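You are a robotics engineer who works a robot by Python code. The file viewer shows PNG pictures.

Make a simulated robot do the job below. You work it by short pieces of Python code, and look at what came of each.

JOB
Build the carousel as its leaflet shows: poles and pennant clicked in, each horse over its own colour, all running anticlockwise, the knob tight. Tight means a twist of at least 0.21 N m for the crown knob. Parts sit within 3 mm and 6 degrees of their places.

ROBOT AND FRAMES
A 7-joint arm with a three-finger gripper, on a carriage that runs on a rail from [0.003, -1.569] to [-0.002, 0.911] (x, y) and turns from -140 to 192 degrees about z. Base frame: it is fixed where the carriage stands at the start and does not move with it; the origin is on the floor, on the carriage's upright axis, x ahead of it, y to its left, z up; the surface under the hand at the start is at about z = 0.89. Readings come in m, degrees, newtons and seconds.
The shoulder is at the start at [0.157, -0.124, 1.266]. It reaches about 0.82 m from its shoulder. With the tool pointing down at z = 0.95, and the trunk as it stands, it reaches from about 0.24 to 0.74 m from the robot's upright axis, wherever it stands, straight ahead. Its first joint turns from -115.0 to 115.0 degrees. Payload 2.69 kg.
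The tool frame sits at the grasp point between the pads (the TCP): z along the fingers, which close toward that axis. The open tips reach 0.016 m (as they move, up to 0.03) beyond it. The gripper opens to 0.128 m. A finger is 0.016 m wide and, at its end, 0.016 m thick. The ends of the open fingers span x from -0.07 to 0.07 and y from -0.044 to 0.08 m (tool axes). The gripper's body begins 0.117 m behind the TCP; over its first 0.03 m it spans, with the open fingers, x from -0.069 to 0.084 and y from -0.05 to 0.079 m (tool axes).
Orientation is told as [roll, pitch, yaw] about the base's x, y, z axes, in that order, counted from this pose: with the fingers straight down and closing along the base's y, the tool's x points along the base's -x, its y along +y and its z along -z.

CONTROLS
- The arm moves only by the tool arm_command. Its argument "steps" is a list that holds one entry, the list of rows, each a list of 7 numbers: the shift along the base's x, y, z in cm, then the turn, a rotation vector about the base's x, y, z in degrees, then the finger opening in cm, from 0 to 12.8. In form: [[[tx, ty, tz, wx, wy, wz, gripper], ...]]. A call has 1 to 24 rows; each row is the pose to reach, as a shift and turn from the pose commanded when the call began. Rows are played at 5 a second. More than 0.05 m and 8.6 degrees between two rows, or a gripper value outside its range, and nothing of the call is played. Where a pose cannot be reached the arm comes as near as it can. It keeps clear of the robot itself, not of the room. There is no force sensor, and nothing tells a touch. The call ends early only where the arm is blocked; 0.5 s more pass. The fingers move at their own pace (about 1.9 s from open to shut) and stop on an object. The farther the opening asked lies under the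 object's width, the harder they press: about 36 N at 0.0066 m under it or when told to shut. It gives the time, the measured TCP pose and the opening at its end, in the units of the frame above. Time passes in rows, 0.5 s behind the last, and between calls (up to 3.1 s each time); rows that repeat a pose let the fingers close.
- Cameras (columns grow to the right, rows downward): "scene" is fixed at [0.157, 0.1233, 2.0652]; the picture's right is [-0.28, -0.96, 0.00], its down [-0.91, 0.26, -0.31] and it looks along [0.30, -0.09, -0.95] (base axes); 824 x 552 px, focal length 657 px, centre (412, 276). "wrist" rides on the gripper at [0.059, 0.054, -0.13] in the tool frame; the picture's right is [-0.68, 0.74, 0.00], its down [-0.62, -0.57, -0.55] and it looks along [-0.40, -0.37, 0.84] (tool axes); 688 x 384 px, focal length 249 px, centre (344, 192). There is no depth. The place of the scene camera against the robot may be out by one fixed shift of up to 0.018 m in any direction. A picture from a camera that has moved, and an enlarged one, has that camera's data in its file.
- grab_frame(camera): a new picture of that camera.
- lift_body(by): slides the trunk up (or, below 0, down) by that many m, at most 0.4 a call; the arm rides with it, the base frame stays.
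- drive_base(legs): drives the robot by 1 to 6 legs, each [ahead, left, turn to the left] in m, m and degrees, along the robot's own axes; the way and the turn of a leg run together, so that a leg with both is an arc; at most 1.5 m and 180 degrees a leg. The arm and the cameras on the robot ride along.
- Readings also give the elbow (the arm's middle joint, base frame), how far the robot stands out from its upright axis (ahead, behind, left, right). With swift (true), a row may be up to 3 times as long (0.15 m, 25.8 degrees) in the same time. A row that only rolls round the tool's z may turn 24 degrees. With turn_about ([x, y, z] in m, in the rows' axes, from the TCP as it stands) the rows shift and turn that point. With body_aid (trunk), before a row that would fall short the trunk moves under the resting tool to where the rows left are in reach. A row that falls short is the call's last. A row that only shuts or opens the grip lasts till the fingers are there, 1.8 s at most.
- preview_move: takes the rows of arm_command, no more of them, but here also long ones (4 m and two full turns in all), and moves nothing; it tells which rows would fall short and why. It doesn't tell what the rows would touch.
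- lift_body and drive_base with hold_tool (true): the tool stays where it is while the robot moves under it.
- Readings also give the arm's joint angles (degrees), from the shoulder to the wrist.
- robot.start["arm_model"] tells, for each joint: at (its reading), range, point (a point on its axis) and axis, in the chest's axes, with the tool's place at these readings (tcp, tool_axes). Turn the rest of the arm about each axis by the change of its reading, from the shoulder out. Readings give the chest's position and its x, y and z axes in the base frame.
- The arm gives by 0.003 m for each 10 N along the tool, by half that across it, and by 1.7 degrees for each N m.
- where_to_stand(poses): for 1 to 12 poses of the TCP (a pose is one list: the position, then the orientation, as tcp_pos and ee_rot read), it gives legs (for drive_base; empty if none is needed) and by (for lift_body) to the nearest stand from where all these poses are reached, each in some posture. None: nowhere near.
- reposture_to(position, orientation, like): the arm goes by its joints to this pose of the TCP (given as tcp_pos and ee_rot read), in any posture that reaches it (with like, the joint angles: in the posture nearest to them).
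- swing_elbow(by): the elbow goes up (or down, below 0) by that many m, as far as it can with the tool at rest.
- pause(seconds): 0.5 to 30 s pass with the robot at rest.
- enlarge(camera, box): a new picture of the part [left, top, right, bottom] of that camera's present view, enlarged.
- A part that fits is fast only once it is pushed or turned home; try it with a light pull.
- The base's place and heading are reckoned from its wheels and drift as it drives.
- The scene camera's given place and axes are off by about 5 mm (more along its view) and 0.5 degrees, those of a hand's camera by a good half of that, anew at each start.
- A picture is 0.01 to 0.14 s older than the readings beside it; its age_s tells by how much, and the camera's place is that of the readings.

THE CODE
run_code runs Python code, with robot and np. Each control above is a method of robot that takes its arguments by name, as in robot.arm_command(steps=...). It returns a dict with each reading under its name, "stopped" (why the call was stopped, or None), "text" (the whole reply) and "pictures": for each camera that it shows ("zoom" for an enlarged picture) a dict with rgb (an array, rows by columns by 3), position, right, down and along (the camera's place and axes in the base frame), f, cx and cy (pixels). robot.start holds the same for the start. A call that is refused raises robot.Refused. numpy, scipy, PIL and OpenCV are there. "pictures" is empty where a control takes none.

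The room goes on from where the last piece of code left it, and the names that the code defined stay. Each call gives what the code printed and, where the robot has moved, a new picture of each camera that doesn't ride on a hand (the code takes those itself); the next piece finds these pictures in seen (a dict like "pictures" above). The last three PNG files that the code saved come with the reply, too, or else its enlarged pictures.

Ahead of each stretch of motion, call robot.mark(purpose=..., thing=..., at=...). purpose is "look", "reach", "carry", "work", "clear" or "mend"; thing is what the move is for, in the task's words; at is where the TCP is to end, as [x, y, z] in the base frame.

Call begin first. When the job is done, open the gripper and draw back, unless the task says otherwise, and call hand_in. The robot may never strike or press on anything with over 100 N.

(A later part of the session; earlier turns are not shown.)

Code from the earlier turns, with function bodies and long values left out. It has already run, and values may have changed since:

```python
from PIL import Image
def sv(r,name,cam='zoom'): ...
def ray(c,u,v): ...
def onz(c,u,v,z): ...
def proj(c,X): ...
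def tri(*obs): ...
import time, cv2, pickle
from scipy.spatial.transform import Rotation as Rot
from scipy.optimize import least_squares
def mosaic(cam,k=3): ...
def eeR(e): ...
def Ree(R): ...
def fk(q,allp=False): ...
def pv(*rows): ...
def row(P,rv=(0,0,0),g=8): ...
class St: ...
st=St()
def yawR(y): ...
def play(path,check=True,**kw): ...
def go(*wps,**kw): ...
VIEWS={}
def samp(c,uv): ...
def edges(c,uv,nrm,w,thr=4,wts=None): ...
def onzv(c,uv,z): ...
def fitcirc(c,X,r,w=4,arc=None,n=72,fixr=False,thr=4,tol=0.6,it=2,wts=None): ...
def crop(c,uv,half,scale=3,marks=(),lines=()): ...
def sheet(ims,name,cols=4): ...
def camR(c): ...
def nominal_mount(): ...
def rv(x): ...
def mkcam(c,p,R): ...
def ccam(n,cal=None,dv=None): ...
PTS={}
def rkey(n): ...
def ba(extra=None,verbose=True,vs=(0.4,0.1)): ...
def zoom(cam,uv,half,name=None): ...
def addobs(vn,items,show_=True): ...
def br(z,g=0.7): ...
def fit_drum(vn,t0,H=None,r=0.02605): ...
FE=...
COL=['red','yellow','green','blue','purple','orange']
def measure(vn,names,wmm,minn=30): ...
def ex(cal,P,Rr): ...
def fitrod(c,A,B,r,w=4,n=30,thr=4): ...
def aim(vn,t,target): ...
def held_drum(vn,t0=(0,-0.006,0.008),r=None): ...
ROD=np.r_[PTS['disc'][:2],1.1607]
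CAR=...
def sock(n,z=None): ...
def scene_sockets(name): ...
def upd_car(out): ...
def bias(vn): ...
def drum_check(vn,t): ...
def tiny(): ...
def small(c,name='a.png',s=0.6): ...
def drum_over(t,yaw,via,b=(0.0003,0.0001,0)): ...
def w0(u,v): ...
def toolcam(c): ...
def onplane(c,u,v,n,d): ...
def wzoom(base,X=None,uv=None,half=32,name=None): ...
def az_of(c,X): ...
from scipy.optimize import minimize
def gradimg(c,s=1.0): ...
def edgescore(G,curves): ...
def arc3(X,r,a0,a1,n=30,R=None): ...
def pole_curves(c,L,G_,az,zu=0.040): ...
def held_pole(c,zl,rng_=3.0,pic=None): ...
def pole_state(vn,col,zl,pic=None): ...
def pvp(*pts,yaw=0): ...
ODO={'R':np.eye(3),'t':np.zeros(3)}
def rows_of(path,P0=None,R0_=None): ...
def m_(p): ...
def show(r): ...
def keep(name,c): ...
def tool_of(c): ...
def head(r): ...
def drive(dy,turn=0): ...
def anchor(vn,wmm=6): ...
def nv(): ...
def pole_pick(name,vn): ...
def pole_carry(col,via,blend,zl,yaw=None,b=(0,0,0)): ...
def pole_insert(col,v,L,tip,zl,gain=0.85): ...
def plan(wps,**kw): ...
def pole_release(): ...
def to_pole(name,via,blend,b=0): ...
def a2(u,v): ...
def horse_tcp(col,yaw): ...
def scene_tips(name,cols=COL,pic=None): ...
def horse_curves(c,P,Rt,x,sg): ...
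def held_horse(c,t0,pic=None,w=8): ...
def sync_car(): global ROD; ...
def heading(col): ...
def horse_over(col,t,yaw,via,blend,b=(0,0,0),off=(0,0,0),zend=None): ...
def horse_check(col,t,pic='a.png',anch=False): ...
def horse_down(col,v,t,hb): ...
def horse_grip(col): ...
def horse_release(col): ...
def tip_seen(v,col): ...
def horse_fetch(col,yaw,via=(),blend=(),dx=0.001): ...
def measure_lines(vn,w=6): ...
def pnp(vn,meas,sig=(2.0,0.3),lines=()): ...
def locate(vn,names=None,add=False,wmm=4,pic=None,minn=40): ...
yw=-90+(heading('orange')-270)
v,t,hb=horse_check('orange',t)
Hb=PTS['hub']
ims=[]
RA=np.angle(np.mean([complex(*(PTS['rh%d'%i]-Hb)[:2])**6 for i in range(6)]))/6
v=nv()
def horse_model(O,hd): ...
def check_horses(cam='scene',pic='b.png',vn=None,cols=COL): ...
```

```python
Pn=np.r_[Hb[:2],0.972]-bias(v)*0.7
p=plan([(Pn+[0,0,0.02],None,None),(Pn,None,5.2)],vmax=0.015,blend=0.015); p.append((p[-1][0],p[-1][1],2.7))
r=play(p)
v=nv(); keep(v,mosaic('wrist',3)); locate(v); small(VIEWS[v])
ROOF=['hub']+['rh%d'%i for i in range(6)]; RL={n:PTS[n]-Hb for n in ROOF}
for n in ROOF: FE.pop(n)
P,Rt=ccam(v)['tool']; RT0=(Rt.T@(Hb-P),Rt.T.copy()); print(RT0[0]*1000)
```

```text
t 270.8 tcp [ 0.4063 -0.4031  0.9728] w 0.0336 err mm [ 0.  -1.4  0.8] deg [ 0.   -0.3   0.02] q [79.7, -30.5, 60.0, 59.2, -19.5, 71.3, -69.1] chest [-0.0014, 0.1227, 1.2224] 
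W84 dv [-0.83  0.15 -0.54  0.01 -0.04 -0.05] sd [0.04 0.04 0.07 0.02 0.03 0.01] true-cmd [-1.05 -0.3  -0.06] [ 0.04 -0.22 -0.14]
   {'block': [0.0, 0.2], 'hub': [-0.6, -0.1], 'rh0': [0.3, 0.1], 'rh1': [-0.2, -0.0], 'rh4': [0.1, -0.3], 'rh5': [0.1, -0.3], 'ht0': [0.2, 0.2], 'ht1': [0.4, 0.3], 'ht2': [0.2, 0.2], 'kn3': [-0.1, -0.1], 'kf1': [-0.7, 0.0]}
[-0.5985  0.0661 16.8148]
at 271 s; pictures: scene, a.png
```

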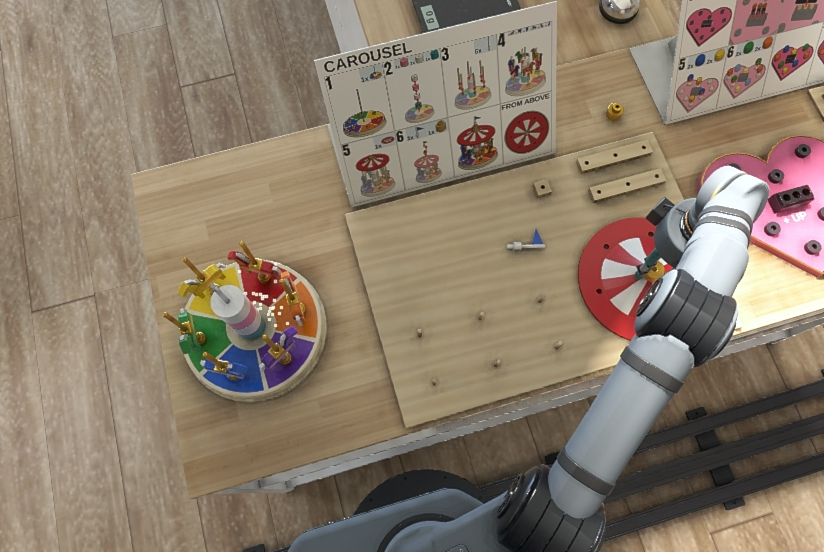

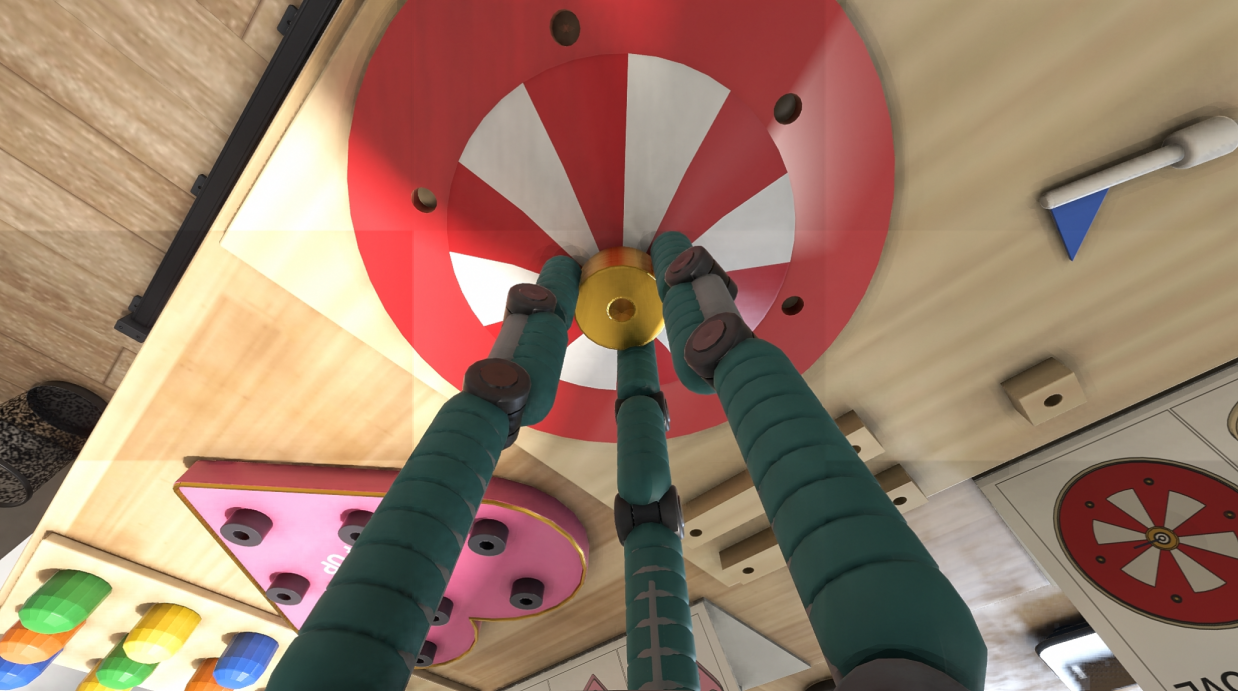

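```python
def held_roof(c,T0,w=6):
    """T0=(hub top in tool, roof axes in tool); returns the refined pair"""
    P,Rt=c['tool']; t,Rr=T0; t=t.copy(); Rr=Rr.copy()
    for it,w_ in enumerate((w,2.5)):
        O=P+Rt@t; Rw=Rt@Rr; ob=[]
        for n in ROOF:
            X=O+Rw@RL[n]; uv=proj(c,X)
            if not(0<uv[0]<c['rgb'].shape[1] and 0<uv[1]<c['rgb'].shape[0]): continue
            r_=0.0178 if n=='hub' else 0.0054; f=fitcirc(c,X,r_,w=w_,thr=3)
            if f and f['n']>=45 and abs(f['r']/r_-1)<0.08: ob.append((n,f['uv']))
        def g(x):
            O_=P+Rt@(t+x[:3]/1000); R_=rv(x[3:])@Rt@Rr
            return np.r_[np.concatenate([(proj(c,O_+R_@RL[n])-uv)/0.3 for n,uv in ob]),x/[3,3,3,2,2,2]]
        o=least_squares(g,np.zeros(6)); t=t+o.x[:3]/1000; Rr=Rt.T@rv(o.x[3:])@Rt@Rr
    print('roof hub in tool',np.round(t*1000,2),'roof turn in map',np.round(Rot.from_matrix(Rt@Rr).as_rotvec(degrees=True),2),[n for n,_ in ob],'res',np.abs(o.fun[:-6]).max().round(1))
    return t,Rr
RT1=held_roof(ccam(v),RT0)
robot.mark(purpose='carry',thing='roof',at=[ROD[0],ROD[1],1.159])
go((st.P+[0,0,0.05],None,None),vmax=0.02)
v=nv(); keep(v,mosaic('wrist',3)); locate(v); RT2=held_roof(ccam(v),RT1); tiny()
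```

```text
roof hub in tool [-0.55  0.15 16.76] roof turn in map [-0.1  -0.07  0.03] ['rh0', 'rh1', 'rh4', 'rh5'] res 0.3
t 272.3 tcp [ 0.4068 -0.4023  1.0229] w 0.0334 err mm [ 0.5 -0.6  0.9] deg [ 0.1  -0.3  -0.08] q [77.3, -27.3, 54.9, 57.4, -22.5, 79.9, -72.8] chest [-0.0013, 0.1225, 1.2224] 
W85 dv [-0.76 -0.76 -0.34  0.1   0.03 -0.02] sd [0.24 0.25 0.31 0.07 0.09 0.04] true-cmd [-0.5  -0.98 -0.01] [ 0.14 -0.15 -0.14]
   {'block': [0.1, -0.0], 'ht0': [-0.1, -0.1], 'ht1': [0.2, 0.1], 'ht2': [-0.0, 0.1], 'kn1': [-0.1, -0.0], 'kn3': [0.0, 0.0], 'kf1': [-0.1, -0.0]}
roof hub in tool [-0.75  1.31 16.7 ] roof turn in map [-1.07 -0.12 -0.11] ['rh0', 'rh1', 'rh4', 'rh5'] res 3.2
at 272 s; pictures: scene
```

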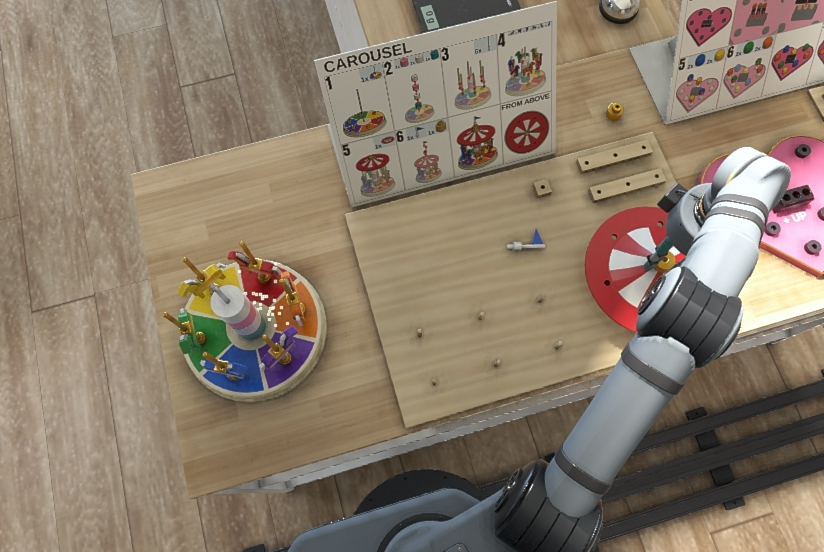

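```python
c=ccam('W83'); zr=PTS['rh0'][2]-Hb[2]
f=fitcirc(c,Hb+[0,0,zr],0.12,w=12,n=300); print('rim',f['X']-Hb,f['r'],f['n']); RIM=f['r']
for uv in[(627,54),(711,85),(541,78),(486,146)]:
    X=onz(c,uv[0]/0.6,uv[1]/0.6,Hb[2]+zr)-Hb; print(np.hypot(*X[:2]),np.degrees(np.arctan2(X[1],X[0])))
def roof_model():
    pts=[];tg=[]
    def add(A):
        pts.append(A); tg.append(np.gradient(A,axis=0))
    add(arc3(np.array([0,0,zr]),RIM,0,360,150)); add(arc3(np.array([0,0,-0.0003]),0.0178,0,360,60))
    for k in range(12):
        a=RA+np.radians(15+30*k); s=np.linspace(0.12,0.92,10)[:,None]
        add((1-s)*np.array([0.018*np.cos(a),0.018*np.sin(a),-0.018])+s*np.array([0.0735*np.cos(a),0.0735*np.sin(a),zr]))
    for i in range(6): add(arc3(RL['rh%d'%i],0.0054,0,360,16))
    return np.concatenate(pts),np.concatenate(tg)
RM,RMT=roof_model()
def held_roof(c,T0,w=8,pic=None):
    P,Rt=c['tool']; t,Rr=T0; t=t.copy(); Rr=Rr.copy()
    for w_ in(w,3,2):
        O=P+Rt@t; Rw=Rt@Rr; uv=proj(c,O+RM@Rw.T); tg=proj(c,O+(RM+RMT*1e-3)@Rw.T)-uv; nr=np.stack([tg[:,1],-tg[:,0]],1); nr/=np.linalg.norm(nr,axis=1)[:,None]
        p,ok=edges(c,uv,nr,w_,thr=5)
        def g(x):
            O_=P+Rt@(t+x[:3]/1000); R_=rv(x[3:])@Rt@Rr
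            return np.r_[((proj(c,O_+RM[ok]@R_.T)-p[ok])*nr[ok]).sum(1)/0.4,x/[3,3,3,2,2,2]]
        o=least_squares(g,np.zeros(6),loss='cauchy'); t=t+o.x[:3]/1000; Rr=Rt.T@rv(o.x[3:])@Rt@Rr
    print('roof hub in tool',np.round(t*1000,2),'roof turn in map',np.round(Rot.from_matrix(Rt@Rr).as_rotvec(degrees=True),2),'n',ok.sum(),'inl',(np.abs(o.fun[:-6])<2).sum())
    if pic:
        im=c['rgb'].copy()
        for q in p[ok][np.abs(o.fun[:-6])<2]: cv2.circle(im,(int(q[0]),int(q[1])),3,(0,255,0),-1)
        Image.fromarray(cv2.resize(im,None,fx=0.6,fy=0.6,interpolation=cv2.INTER_AREA)).save(pic)
    return t,Rr
RT1=held_roof(ccam('W84'),RT0); RT2=held_roof(ccam('W85'),RT0,pic='a.png')
```

```text
rim [-0.0001 -0.0001 -0.0521] 0.12177014745774903 187
0.07988599911190358 135.30864888233938
0.07960345203494995 105.33931723063154
0.07979088001393077 165.00107057963731
0.07922883789930144 -164.33975317623052
roof hub in tool [-0.68 -0.01 16.79] roof turn in map [0.01 0.03 0.03] n 271 inl 209
roof hub in tool [-0.62 -0.11 16.77] roof turn in map [0.15 0.05 0.03] n 261 inl 209
at 272 s; pictures: a.png
```

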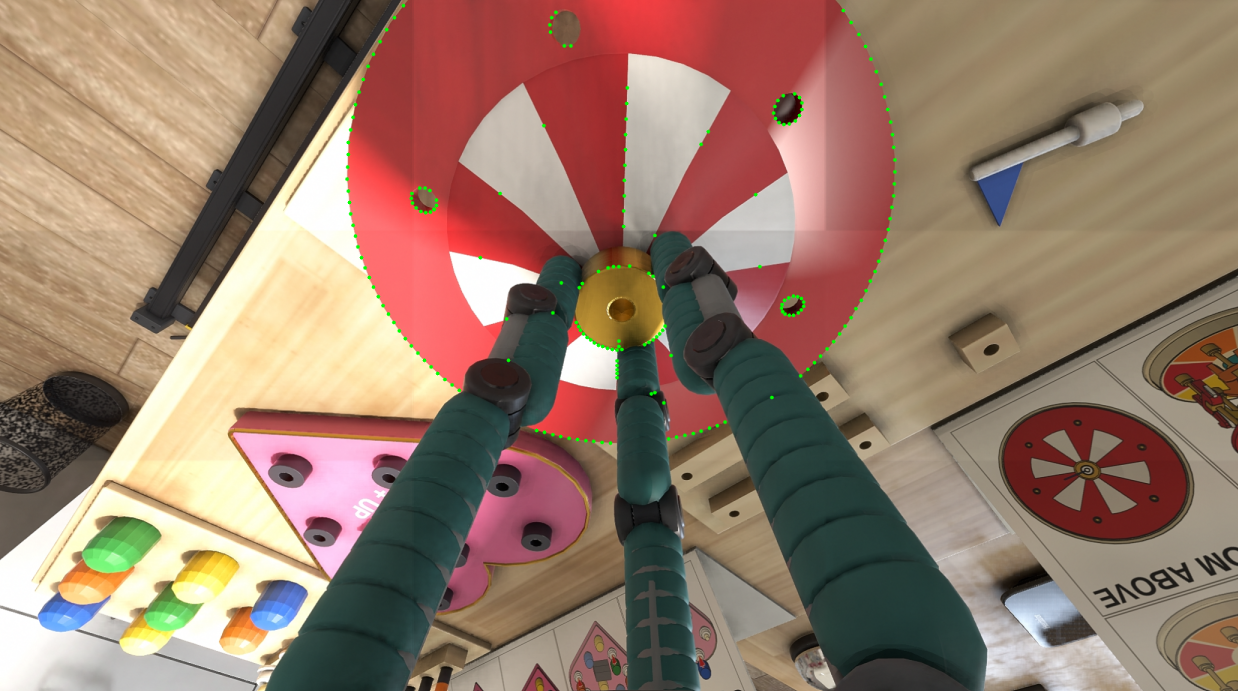

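```python
def roof_model():
    pts=[];tg=[]
    def add(A):
        pts.append(A); tg.append(np.gradient(A,axis=0))
    add(arc3(np.array([0,0,zr]),RIM,0,360,150)); add(arc3(np.array([0,0,-0.0003]),0.0178,0,360,60))
    for k in range(12):
        a=RA+np.radians(15+30*k); s=np.linspace(0.12,0.92,10)[:,None]
        add((1-s)*np.array([0.018*np.cos(a),0.018*np.sin(a),-0.018])+s*np.array([0.0797*np.cos(a),0.0797*np.sin(a),zr]))
    for i in range(6): add(arc3(RL['rh%d'%i],0.0054,0,360,16))
    return np.concatenate(pts),np.concatenate(tg)
RM,RMT=roof_model(); RT2=held_roof(ccam('W85'),RT0)
yw=np.degrees(CAR['a']-RA); print(yw)
E=np.r_[ROD[:2]-(yawR(yw)@RT2[0])[:2]-[-0.0003,-0.0003],1.2455]
p=plan([([0.50,-0.04,1.27],yw,None),([E[0],E[1],1.275],None,None),(E,None,None)],blend=[0.15,0.02],acc=4,dec=5); print(len(p)); play(p)
def roof_check(T0,pic='a.png'):
    v=nv(); keep(v,mosaic('wrist',3)); locate(v); c=ccam(v); T=held_roof(c,T0,pic=pic); P,Rt=c['tool']; O=P+Rt@T[0]; Rw=Rt@T[1]
    B=O+Rw@np.array([0,0,-0.060]); dy=Rot.from_matrix(Rw).as_rotvec(degrees=True)[2]-np.degrees(CAR['a']-RA)
    print('bottom centre - rod tip',np.round((B-ROD)*1000,2),'turn error',round(dy,2))
    z=zoom('scene',proj(ccam('S1'),O+[0,0,zr])/3,100,'Sr'); cs=ccam('Sr'); f=fitcirc(cs,O+Rw@np.array([0,0,zr]),RIM,w=6,n=300,fixr=True)
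    if f: print('scene: rim centre - rod',np.round((f['X'][:2]-ROD[:2])*1000,2),f['n']); Image.fromarray(crop(cs,(412,276),400,1,[f['pts']])).save('b.png')
    return v,T,B,dy
v,RT3,B,dy=roof_check(RT2)
```

```text
roof hub in tool [-0.56 -0.12 16.78] roof turn in map [0.15 0.03 0.03] n 247 inl 198
0.7963577043112442
23
t 277.4 tcp [0.5166 0.3114 1.2468] w 0.0334 err mm [ 1.6 -0.9  1.3] deg [ 0.   -0.2  -0.07] q [21.9, -60.9, 29.6, 51.5, -42.4, 122.4, -4.2] chest [-0.0002, 0.1238, 1.2226] 
W86 dv [ 0.13  0.34  0.03  0.05  0.02 -0.  ] sd [1.27 0.97 1.62 0.08 0.11 0.06] true-cmd [ 0.86 -0.06  0.49] [ 0.06 -0.13 -0.1 ]
   {'block': [-0.2, 0.0], 'ht0': [0.1, -0.0], 'ht1': [-0.1, 0.0], 'ht2': [-0.0, -0.0], 'kn1': [0.0, -0.0], 'kn2': [0.2, 0.0], 'kn3': [0.1, 0.0], 'kf1': [0.0, 0.0]}
roof hub in tool [-0.62  0.09 16.8 ] roof turn in map [-0.02  0.08  0.84] n 242 inl 183
bottom centre - rod tip [1.16 0.45 9.53] turn error 0.05
scene: rim centre - rod [0.45 0.14] 128
at 277 s; pictures: scene, a.png, b.png
```

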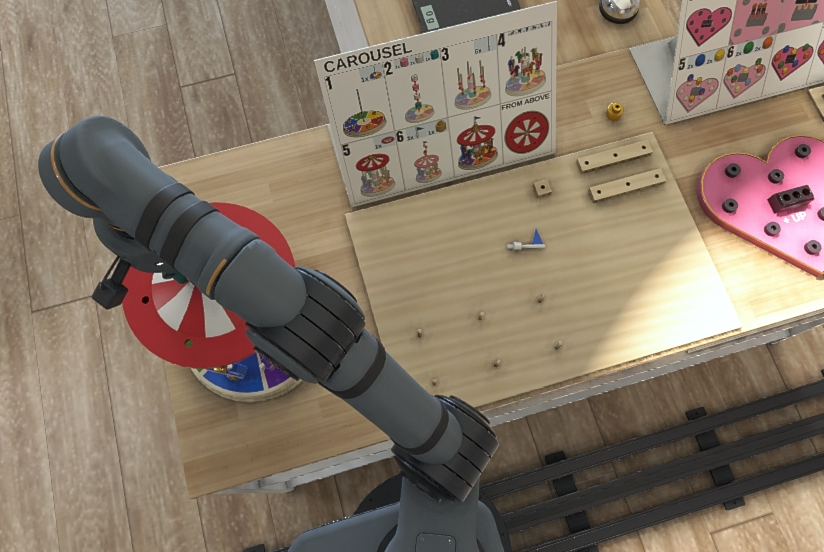

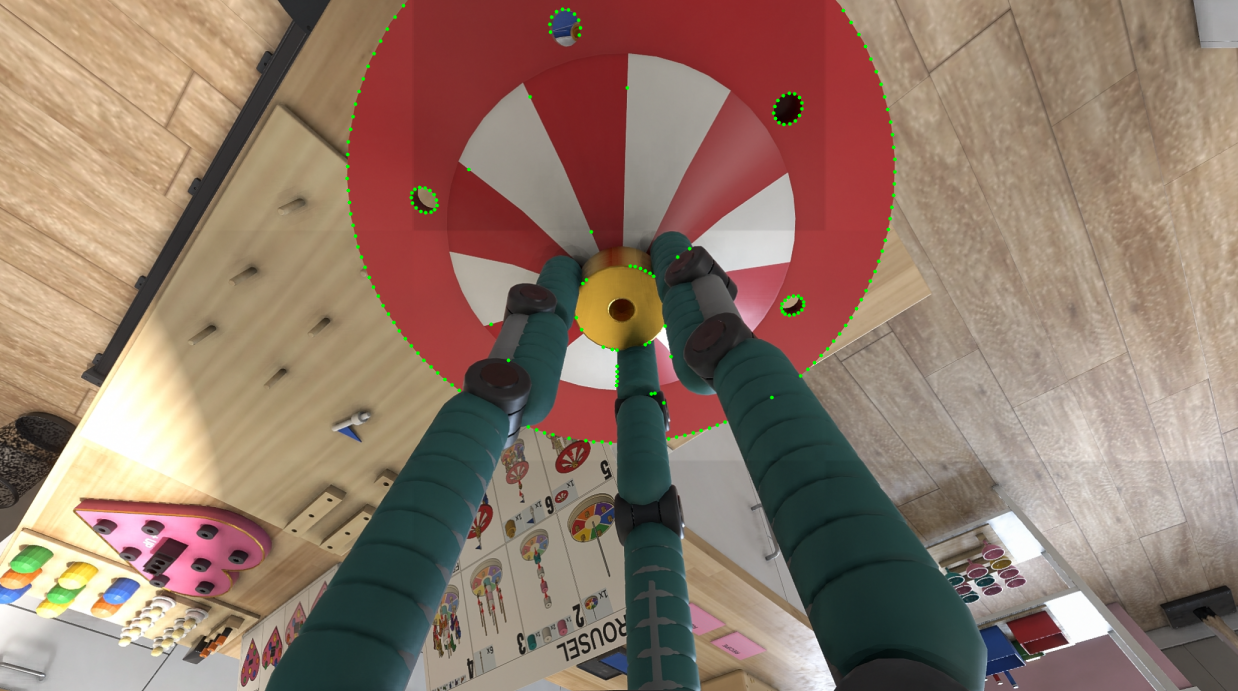

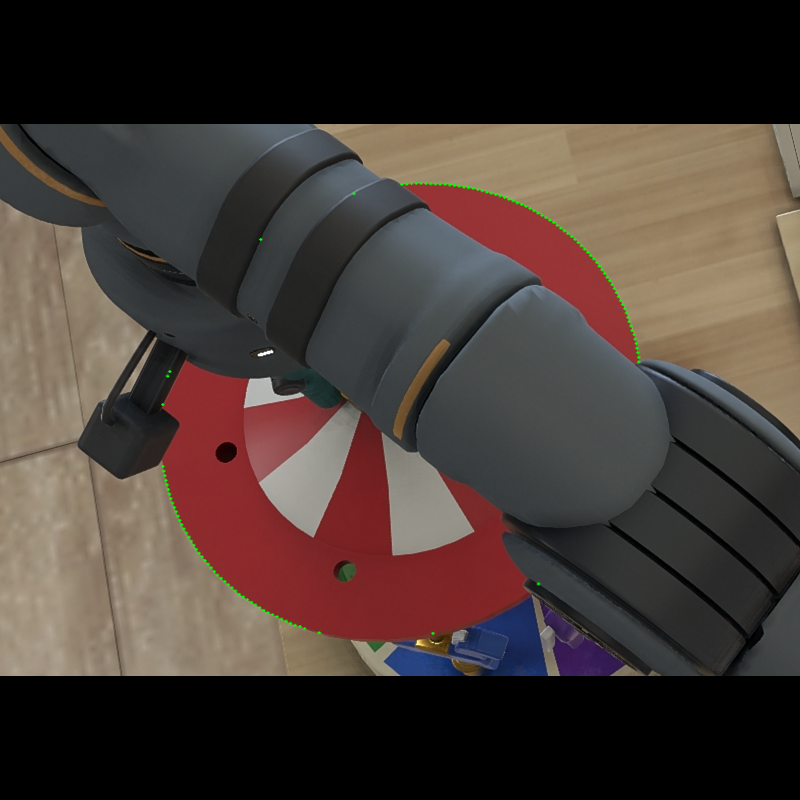

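```python
P0=st.P+[-0.0005,-0.0002,0]; b0=bias(v)[2]
go((P0-[0,0,0.003],None,None),(P0-[0,0,0.024],None,None),vmax=0.007,blend=0.003,acc=1,dec=1)
v,RT4,B,dy=roof_check(RT3)
```

```text
t 278.6 tcp [0.5155 0.3128 1.2211] w 0.0334 err mm [ 1.   0.7 -0.4] deg [-0.1  -0.2  -0.07] q [27.1, -67.0, 31.2, 54.9, -38.3, 115.0, 0.9] chest [-0.0001, 0.1236, 1.2226] 
W87 dv [ 0.13  0.13  0.67  0.02 -0.01 -0.02] sd [1.24 0.99 1.6  0.08 0.11 0.06] true-cmd [0.46 0.09 0.07] [-0.04 -0.17 -0.12]
   {'block': [-0.1, 0.1], 'ht0': [0.1, -0.0], 'ht1': [-0.1, 0.0], 'ht2': [-0.0, 0.0], 'kn1': [-0.1, -0.1], 'kn2': [0.0, -0.0], 'kn3': [0.1, -0.1], 'kf1': [0.1, 0.1]}
roof hub in tool [-0.66  0.06 16.81] roof turn in map [-0.11  0.05  0.82] n 241 inl 186
bottom centre - rod tip [  0.35   0.25 -14.9 ] turn error 0.02
scene: rim centre - rod [-0.16  0.04] 129
at 279 s; pictures: scene, a.png, b.png
```

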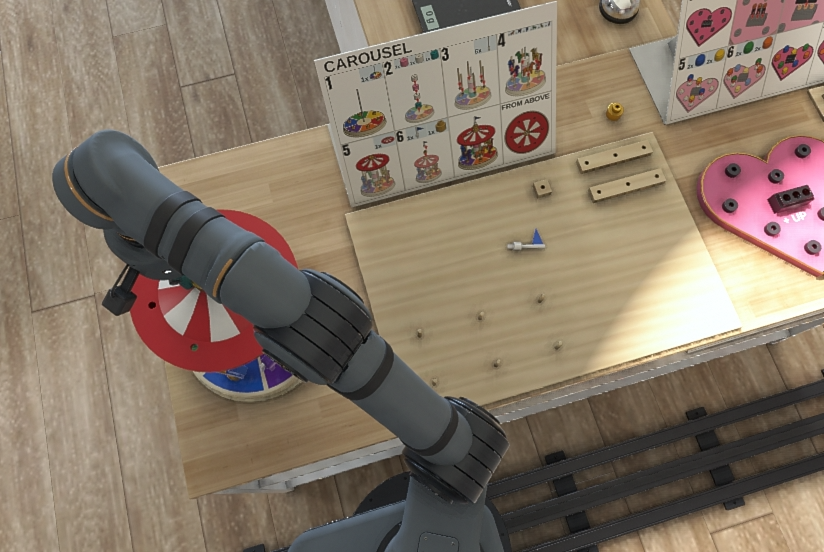

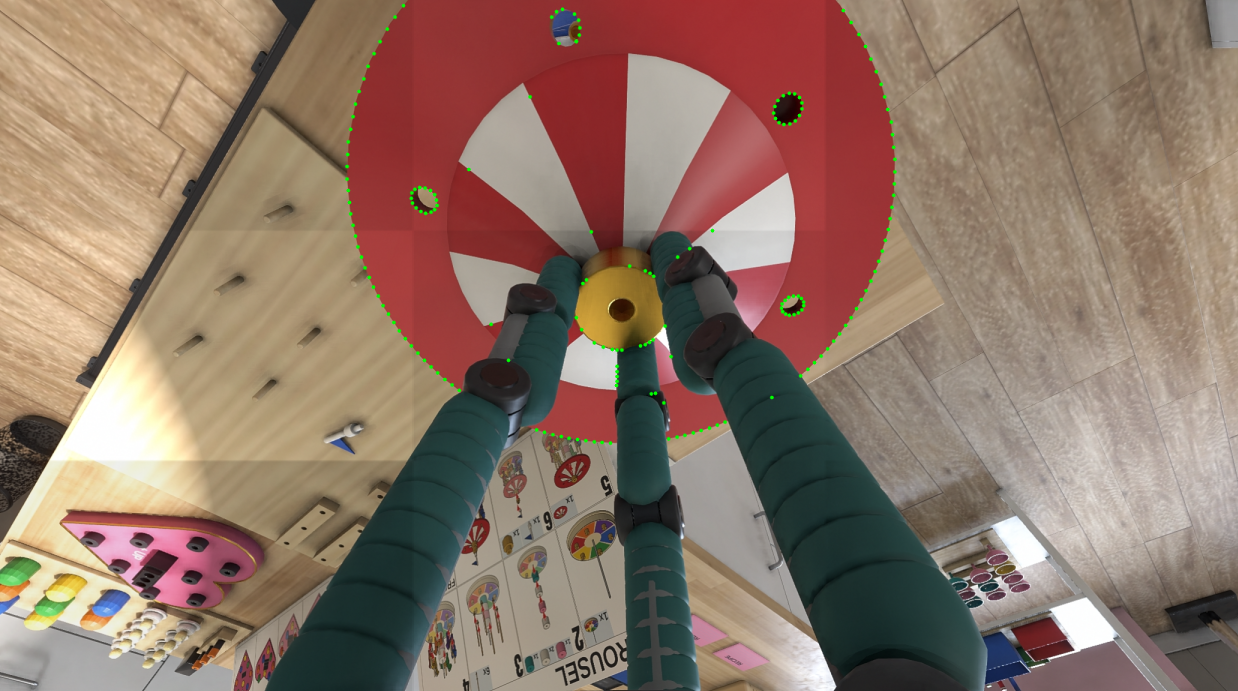

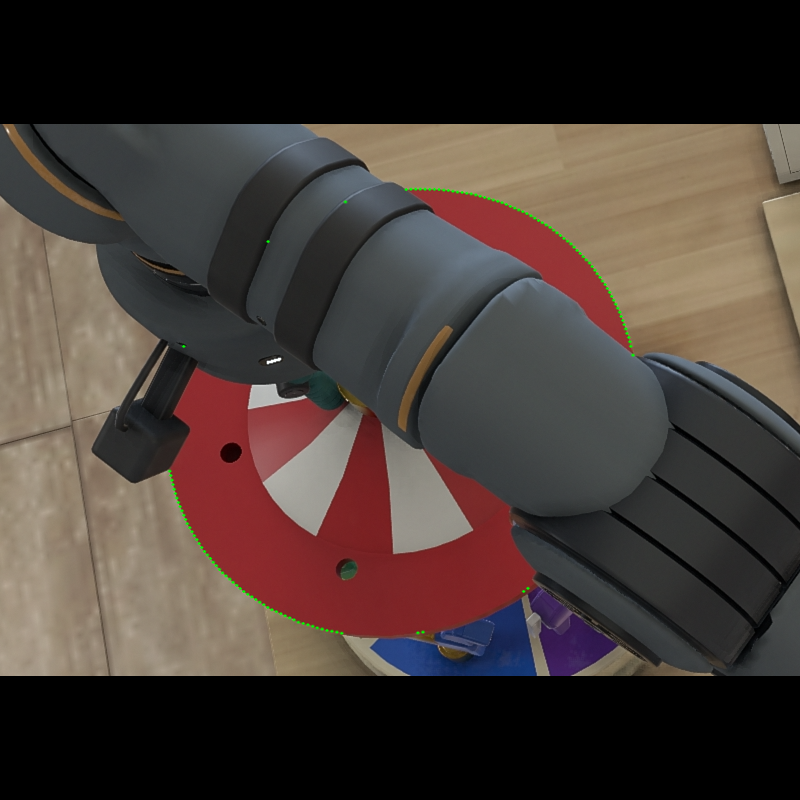

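```python
dz=B[2]-1.082; print(dz)
go((st.P-[0,0,dz+0.0007],None,None),vmax=0.01,acc=1.5,dec=3)
v,RT5,B,dy=roof_check(RT4); print(B)
```

```text
0.06276045117156315
t 280.7 tcp [0.5148 0.3109 1.1603] w 0.0334 err mm [ 0.3 -1.2  2.3] deg [ 0.   -0.3  -0.07] q [36.6, -77.7, 36.0, 61.4, -30.6, 99.1, 9.8] chest [-0.0002, 0.1236, 1.2226] 
W88 dv [-0.73 -0.03  0.04  0.03 -0.01  0.03] sd [0.68 0.59 1.43 0.07 0.06 0.05] true-cmd [-0.63 -0.61  0.9 ] [ 0.03 -0.22 -0.04]
   {'block': [-0.4, 0.1], 'ht0': [-0.0, -0.0], 'ht1': [0.0, 0.0], 'ht2': [-0.0, 0.0], 'kn1': [0.2, 0.0], 'kn2': [0.1, -0.1], 'kn3': [0.0, -0.1], 'rod': [0.0, -0.0]}
roof hub in tool [-0.45 -0.04 16.83] roof turn in map [-0.   -0.09  0.94] n 225 inl 175
bottom centre - rod tip [ -0.79  -0.42 -77.54] turn error 0.14
scene: rim centre - rod [-0.61 -0.73] 116
[0.5146 0.3115 1.0821]
at 281 s; pictures: scene, a.png, b.png
```

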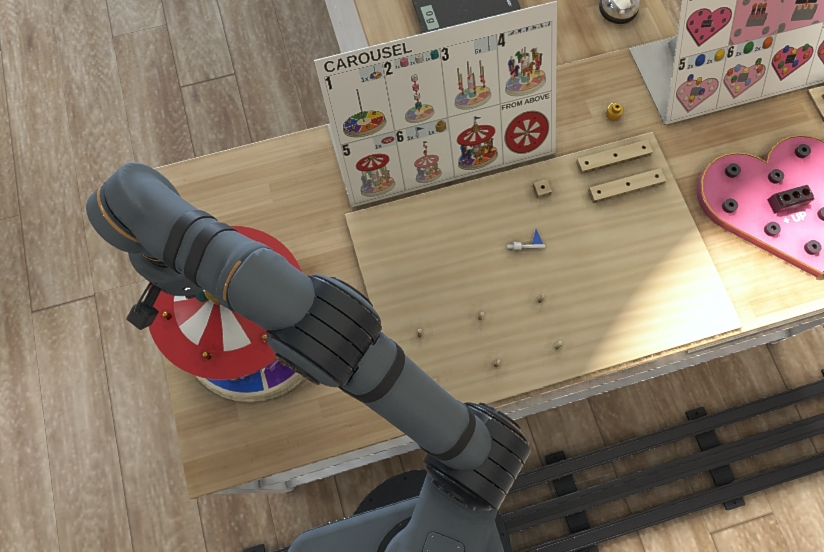

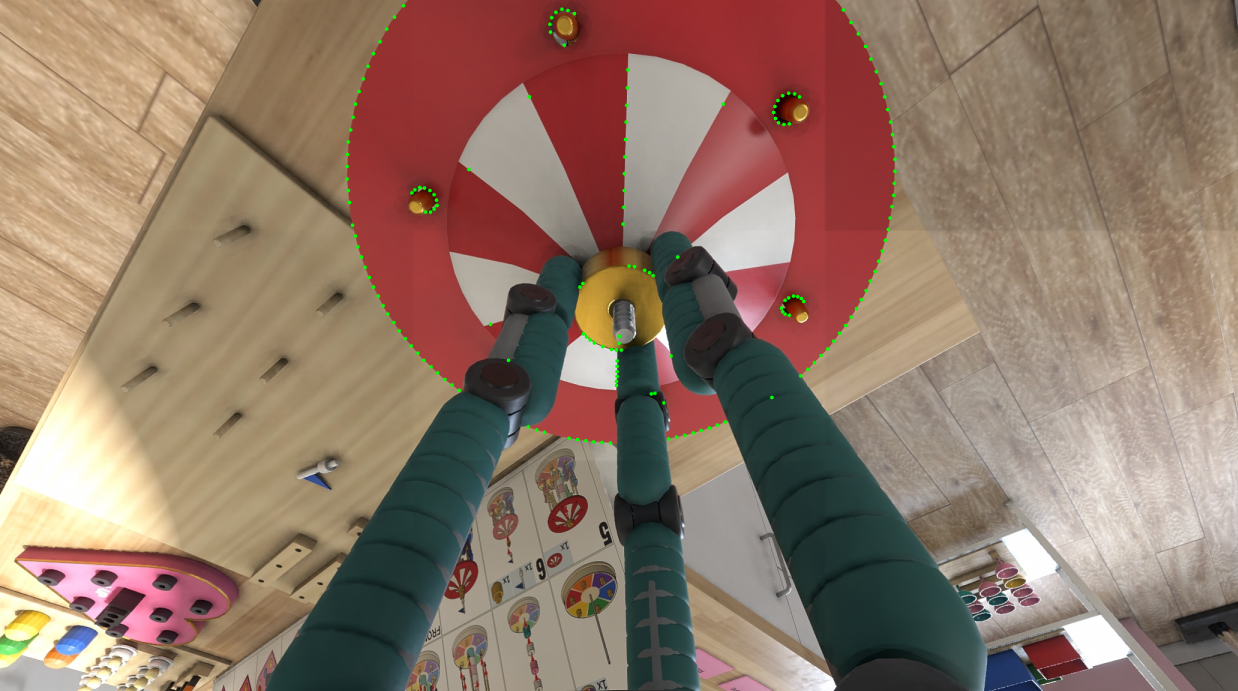

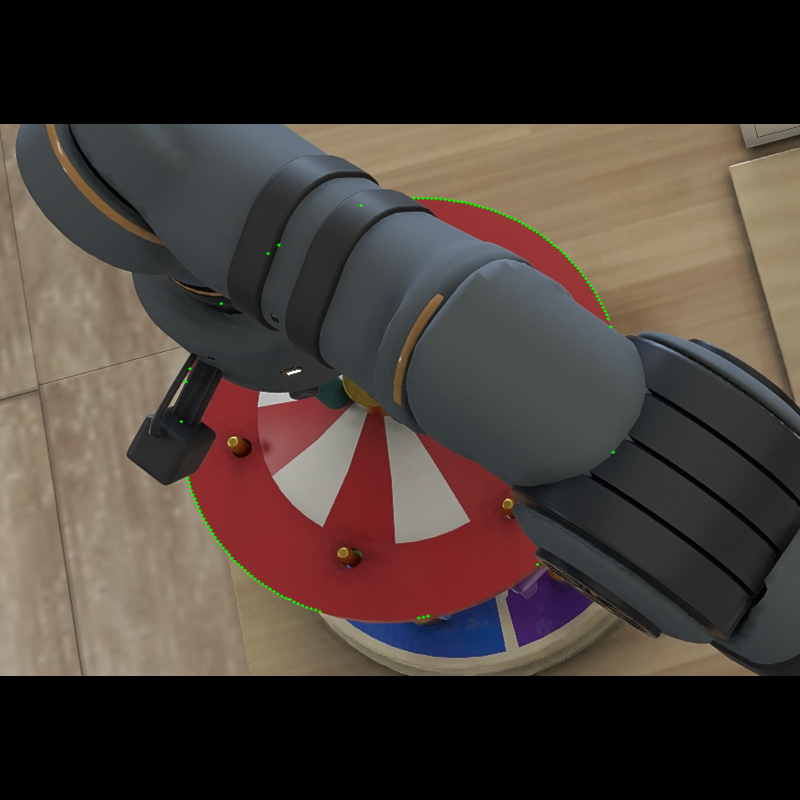

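```python
robot.mark(purpose='clear',thing='roof',at=[st.P[0],st.P[1],1.22])
play([(st.P.copy(),st.R,5.6)])
v=nv(); keep(v,mosaic('wrist',3)); locate(v); RT6=held_roof(ccam(v),RT5); P,Rt=ccam(v)['tool']; print('hub top',P+Rt@RT6[0])
Kn=PTS['knob']; print(Kn); ims=[]
zoom('scene',proj(ccam('S1'),Kn)/3,30,'Sk')
for vn,h in(('Sk',100),('W2',75),('W15',45),('W7',55),('W21',45),('W1',45)):
    c=ccam(vn); ls=[proj(c,arc3(Kn-[0,0,d],r_,0,360,60)) for d,r_ in((0,0.0095),(0.012,0.0095),(0.012,0.0165),(0.032,0.0165))]
    ims.append(crop(c,proj(c,Kn-[0,0,0.015]),h,220/h,lines=ls))
sheet(ims,'a.png',3)
```

```text
t 281.5 tcp [0.5136 0.3124 1.1582] w 0.0566 err mm [-0.9  0.3  0.2] deg [-0.1  -0.3  -0.07] q [36.8, -78.0, 36.0, 61.6, -30.5, 98.8, 10.1] chest [-0.0004, 0.1234, 1.2226] 
W89 dv [-1.25 -0.01 -0.73 -0.03  0.03  0.01] sd [0.73 0.62 1.48 0.07 0.06 0.06] true-cmd [-1.7  -0.15 -0.48] [-0.07 -0.24 -0.05]
   {'ht0': [-0.1, -0.1], 'ht1': [-0.1, -0.0], 'ht2': [-0.1, 0.1], 'kn1': [0.1, 0.1], 'kn2': [0.1, 0.0], 'kn3': [0.2, -0.1], 'rod': [-0.0, -0.0]}
roof hub in tool [-1.75 -0.63 16.46] roof turn in map [-0.03 -0.04  0.92] n 237 inl 166
hub top [0.5147 0.3113 1.1411]
[ 0.7516 -0.4808  0.9201]
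at 282 s; pictures: scene, a.png
```

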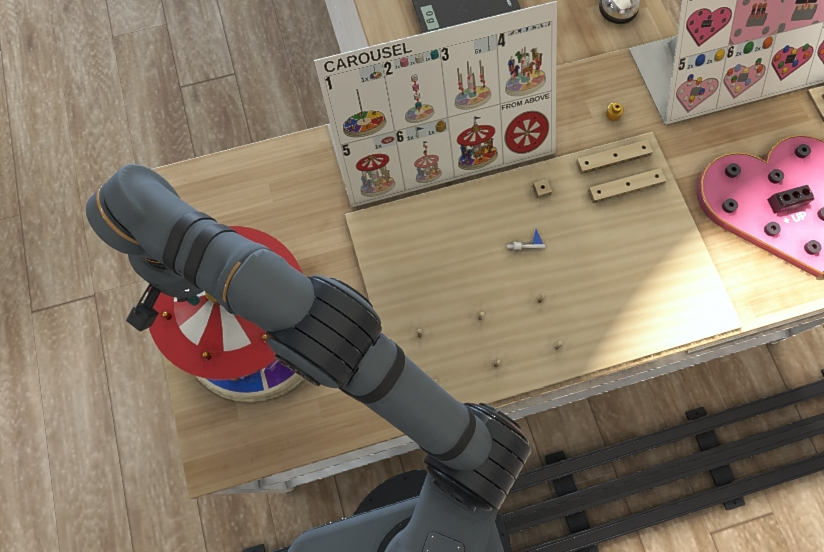

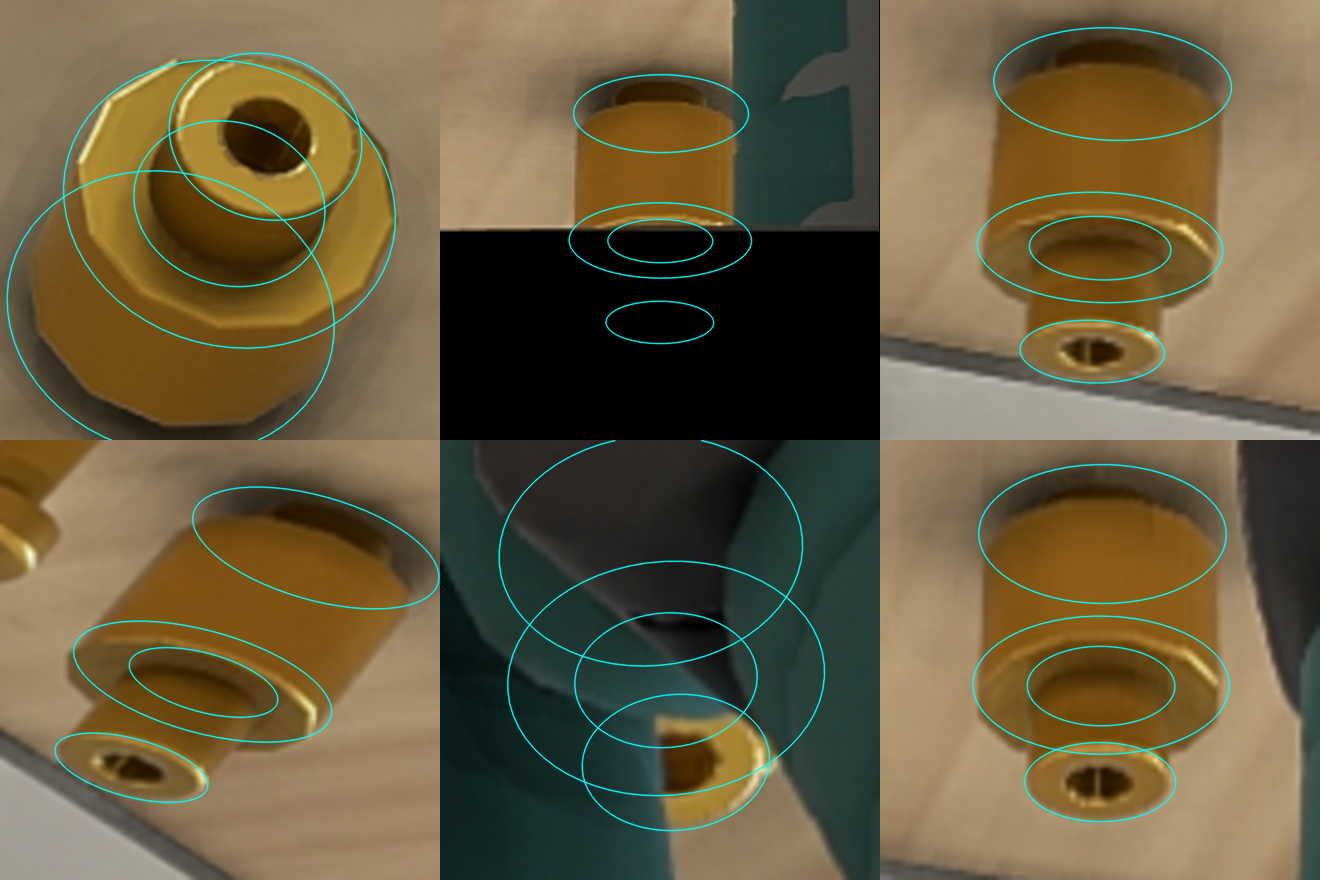

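```python
def poly3(X,R_,ph,a0,a1,n=60,Rm=None):
    th=np.radians(np.linspace(a0,a1,n)); d=(np.degrees(th)-ph)%30-15; r_=R_*np.cos(np.radians(15))/np.cos(np.radians(d))
    E=np.stack([r_*np.cos(th),r_*np.sin(th),0*th],1); return X+(E if Rm is None else E@Rm.T)
def knob_curves(c,O,x,Rm=np.eye(3),low=True):
    rb,h1,Rk,h2,h3,ph=x; az=np.degrees(np.arctan2(*(Rm.T@(c['position']-O))[[1,0]])); Z=lambda h:O-Rm[:,2]*h/1000
    C=[arc3(O,rb/1000,0,360,50,Rm),arc3(O,0.0041,0,360,30,Rm),arc3(Z(h1),rb/1000,az-80,az+80,25,Rm),poly3(Z(h1),Rk/1000,ph,az-120,az+120,70,Rm),poly3(Z(h1+h2),Rk/1000,ph,az-75,az+75,50,Rm)]
    if low: C.append(arc3(Z(h1+h2+h3),rb/1000,az-50,az+50,25,Rm))
    return [proj(c,a) for a in C]
vs=[('Sk',False),('W15',True),('W7',True),('W1',True)]; Gs={n:gradimg(ccam(n),0.8) for n,_ in vs}; cs_={n:ccam(n) for n,_ in vs}
best=None
for ph in(0,8,15,23):
  for h3 in (5,8):
    o=minimize(lambda x:-sum(edgescore(Gs[n],knob_curves(cs_[n],Kn,x,low=l)) for n,l in vs),[9,10,15.5,18,h3,ph],method='Nelder-Mead',options=dict(initial_simplex=np.array([9,10,15.5,18,h3,ph])+np.r_[np.zeros((1,6)),np.diag([.4,.6,.4,1,1,5])]))
    if best is None or o.fun<best.fun: best=o
KX=best.x; print(KX,best.fun)
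sheet([crop(cs_[n],proj(cs_[n],Kn-[0,0,0.015]),h,170/h,lines=knob_curves(cs_[n],Kn,KX,low=l)) for (n,l),h in zip(vs,(100,45,55,45))],'a.png',4)
for tilt in(3,4,5,6,8):
    R_=rv([0,-tilt,0])@yawR(0); y0=m_(st.last['chest position'])[1]
    print(tilt,end=' '); pvp([0.55,y0,1.1],[0.73,y0,1.0],[0.7516-0.015*np.sin(np.radians(tilt)),y0,0.925],yaw=R_)
```

```text
[ 8.8643  9.6825 15.8013 18.3729  8.9854 31.5662] -18.042095169087503
3 [0.751 0.122 0.925] every row is in reach
4 [0.751 0.122 0.925] every row is in reach
5 [0.75  0.122 0.925] every row is in reach
6 [0.75  0.122 0.925] every row is in reach
8 [0.75  0.122 0.925] every row is in reach
at 282 s; pictures: scene, a.png
```

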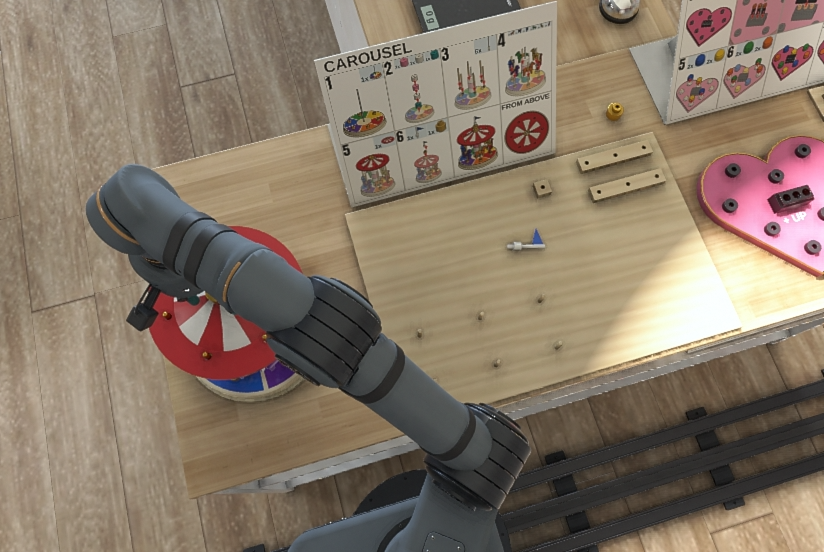

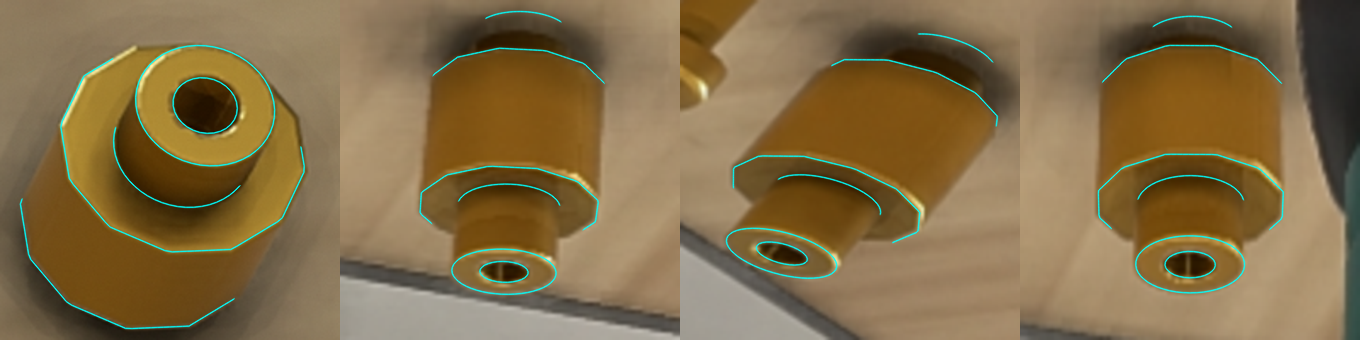

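```python
c=ccam('S1'); print('other leaflet corner',onz(c,668*3,122*3,0.887),onz(c,630*3,47*3,0.887))
KX=np.array([8.9,9.7,15.85,18.3,5.0,1.6]); RK=rv([0,-4.5,0])@yawR(16.6)
st.P=st.P+[-0.0006,0,0]
y0=m_(st.last['chest position'])[1]; robot.mark(purpose='reach',thing='crown knob',at=[0.75,Kn[1],0.929])
go(([st.P[0],st.P[1],1.225],None,None),([0.61,0.17,1.21],None,None),([0.655,y0,1.06],RK,5.4),blend=[0.025,0.05])
drive(Kn[1]-y0)
v=nv(); anchor(v); small(VIEWS[v])
```

```text
other leaflet corner [ 0.7065 -0.5838  0.887 ] [ 0.8968 -0.5784  0.887 ]
t 284.4 tcp [0.6541 0.1213 1.0603] w 0.0545 err mm [-0.9 -1.1  0.3] deg [-0.08 -0.12 -0.34] q [46.9, -60.9, 51.2, 55.5, -24.5, 81.5, -25.4] chest [-0.001, 0.1236, 1.2203] 
t 287.6 tcp [ 0.6567 -0.479   1.0607] w 0.0545 err mm [-0.5  0.9  1.5] deg [ 0.17 -0.25 -0.32] q [46.8, -60.8, 51.2, 55.4, -24.4, 81.5, -25.5] chest [0.001, -0.4787, 1.2195] 
base [0.0012, -0.4741, -0.2] chest heading -0.178
W90 dv [ 0.23  0.81 -0.81 -0.09  0.04 -0.04] sd [0.22 0.28 0.15 0.1  0.08 0.02] true-cmd [-0.55  1.29  0.77] [ 0.06 -0.12 -0.36]
   {'knob': [0.4, -0.1], 'ht2': [-0.0, -0.1], 'kn2': [-0.1, 0.1], 'kn3': [0.0, 0.1], 'kf1': [-0.1, 0.1]}
anchored [ 0.6567 -0.4786  1.0592] odo yaw -0.017 at base [1.2 0.2 0. ]
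at 288 s; pictures: scene, a.png
```

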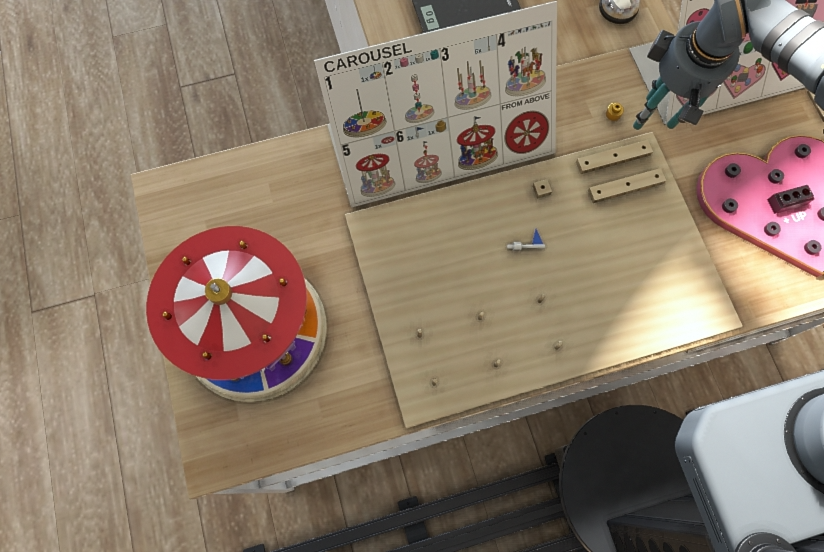

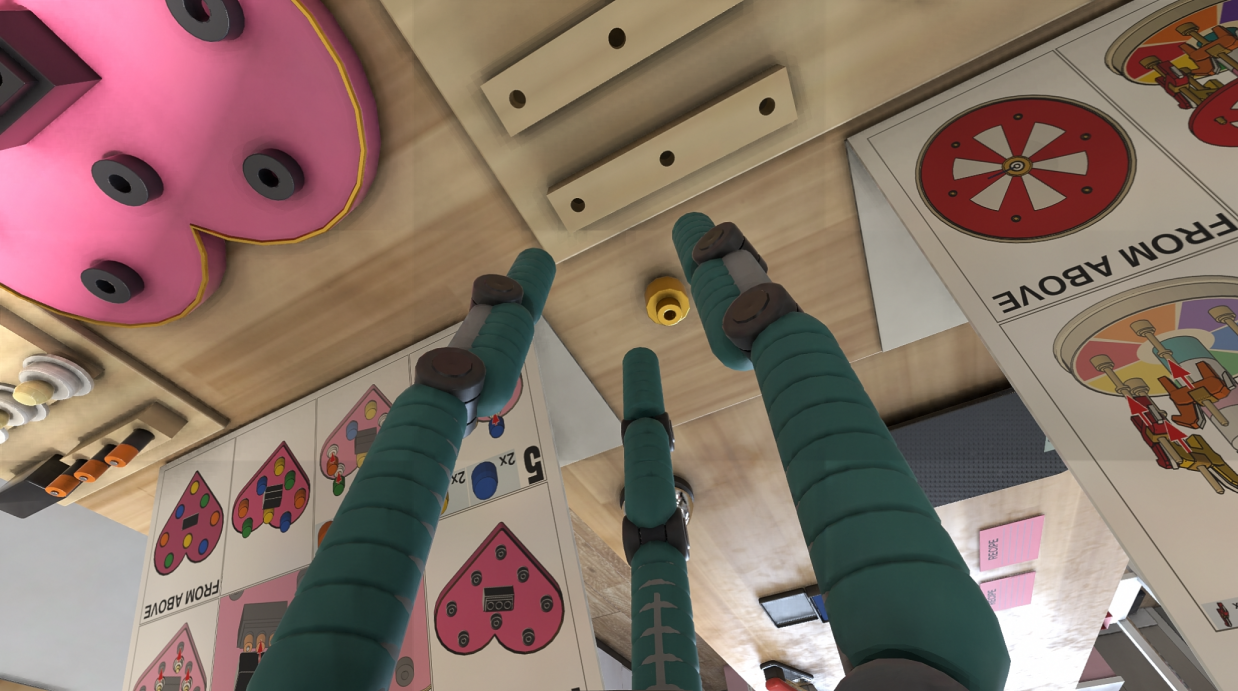

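```python
axK=RK[:,2]; KC=Kn-[0,0,0.019]; GK=KC-axK*0.0275; print(GK)
go((GK-axK*0.085-[0,0,0.0007],RK,None),(GK-axK*0.04-[0,0,0.0007],None,5.0),blend=0.035,vmax=0.035,dec=4)
v=nv(); keep(v,mosaic('wrist',3)); locate(v); cz=wzoom(v,Kn,half=32); P,Rt=cz['tool']
f=fitcirc(cz,Kn,0.0089,w=6); print('knob seen',(f['X']-Kn)*1000,f['r'],f['n'],'centre in tool',Rt.T@(KC+f['X']-Kn-P)*1000)
Image.fromarray(crop(cz,proj(cz,KC),190,2,lines=knob_curves(cz,Kn,KX))).save('a.png')
zs=zoom('scene',(228,305),92,'Sroof'); Image.fromarray(zs['rgb']).save('b.png')
```

```text
[ 0.7495 -0.4808  0.9285]
t 289.5 tcp [ 0.7471 -0.478   0.9684] w 0.0508 err mm [0.7 2.8 0.7] deg [ 0.05  0.13 -0.36] q [20.7, -26.8, 72.5, 32.0, -24.8, 84.3, -34.6] chest [0.0014, -0.477, 1.2198] 
W91 dv [-0.5   0.17 -0.29  0.    0.01  0.  ] sd [0.92 0.45 1.77 0.3  0.3  0.3 ] true-cmd [-0.08  1.25  0.3 ] [ 0.04  0.1  -0.39]
   {'knob': [-0.0, -0.0]}
knob seen [-0.0522 -0.0382  0.    ] 0.008932476657615566 52 centre in tool [ 0.1927 -1.2995 67.0987]
at 290 s; pictures: scene, a.png, b.png
```

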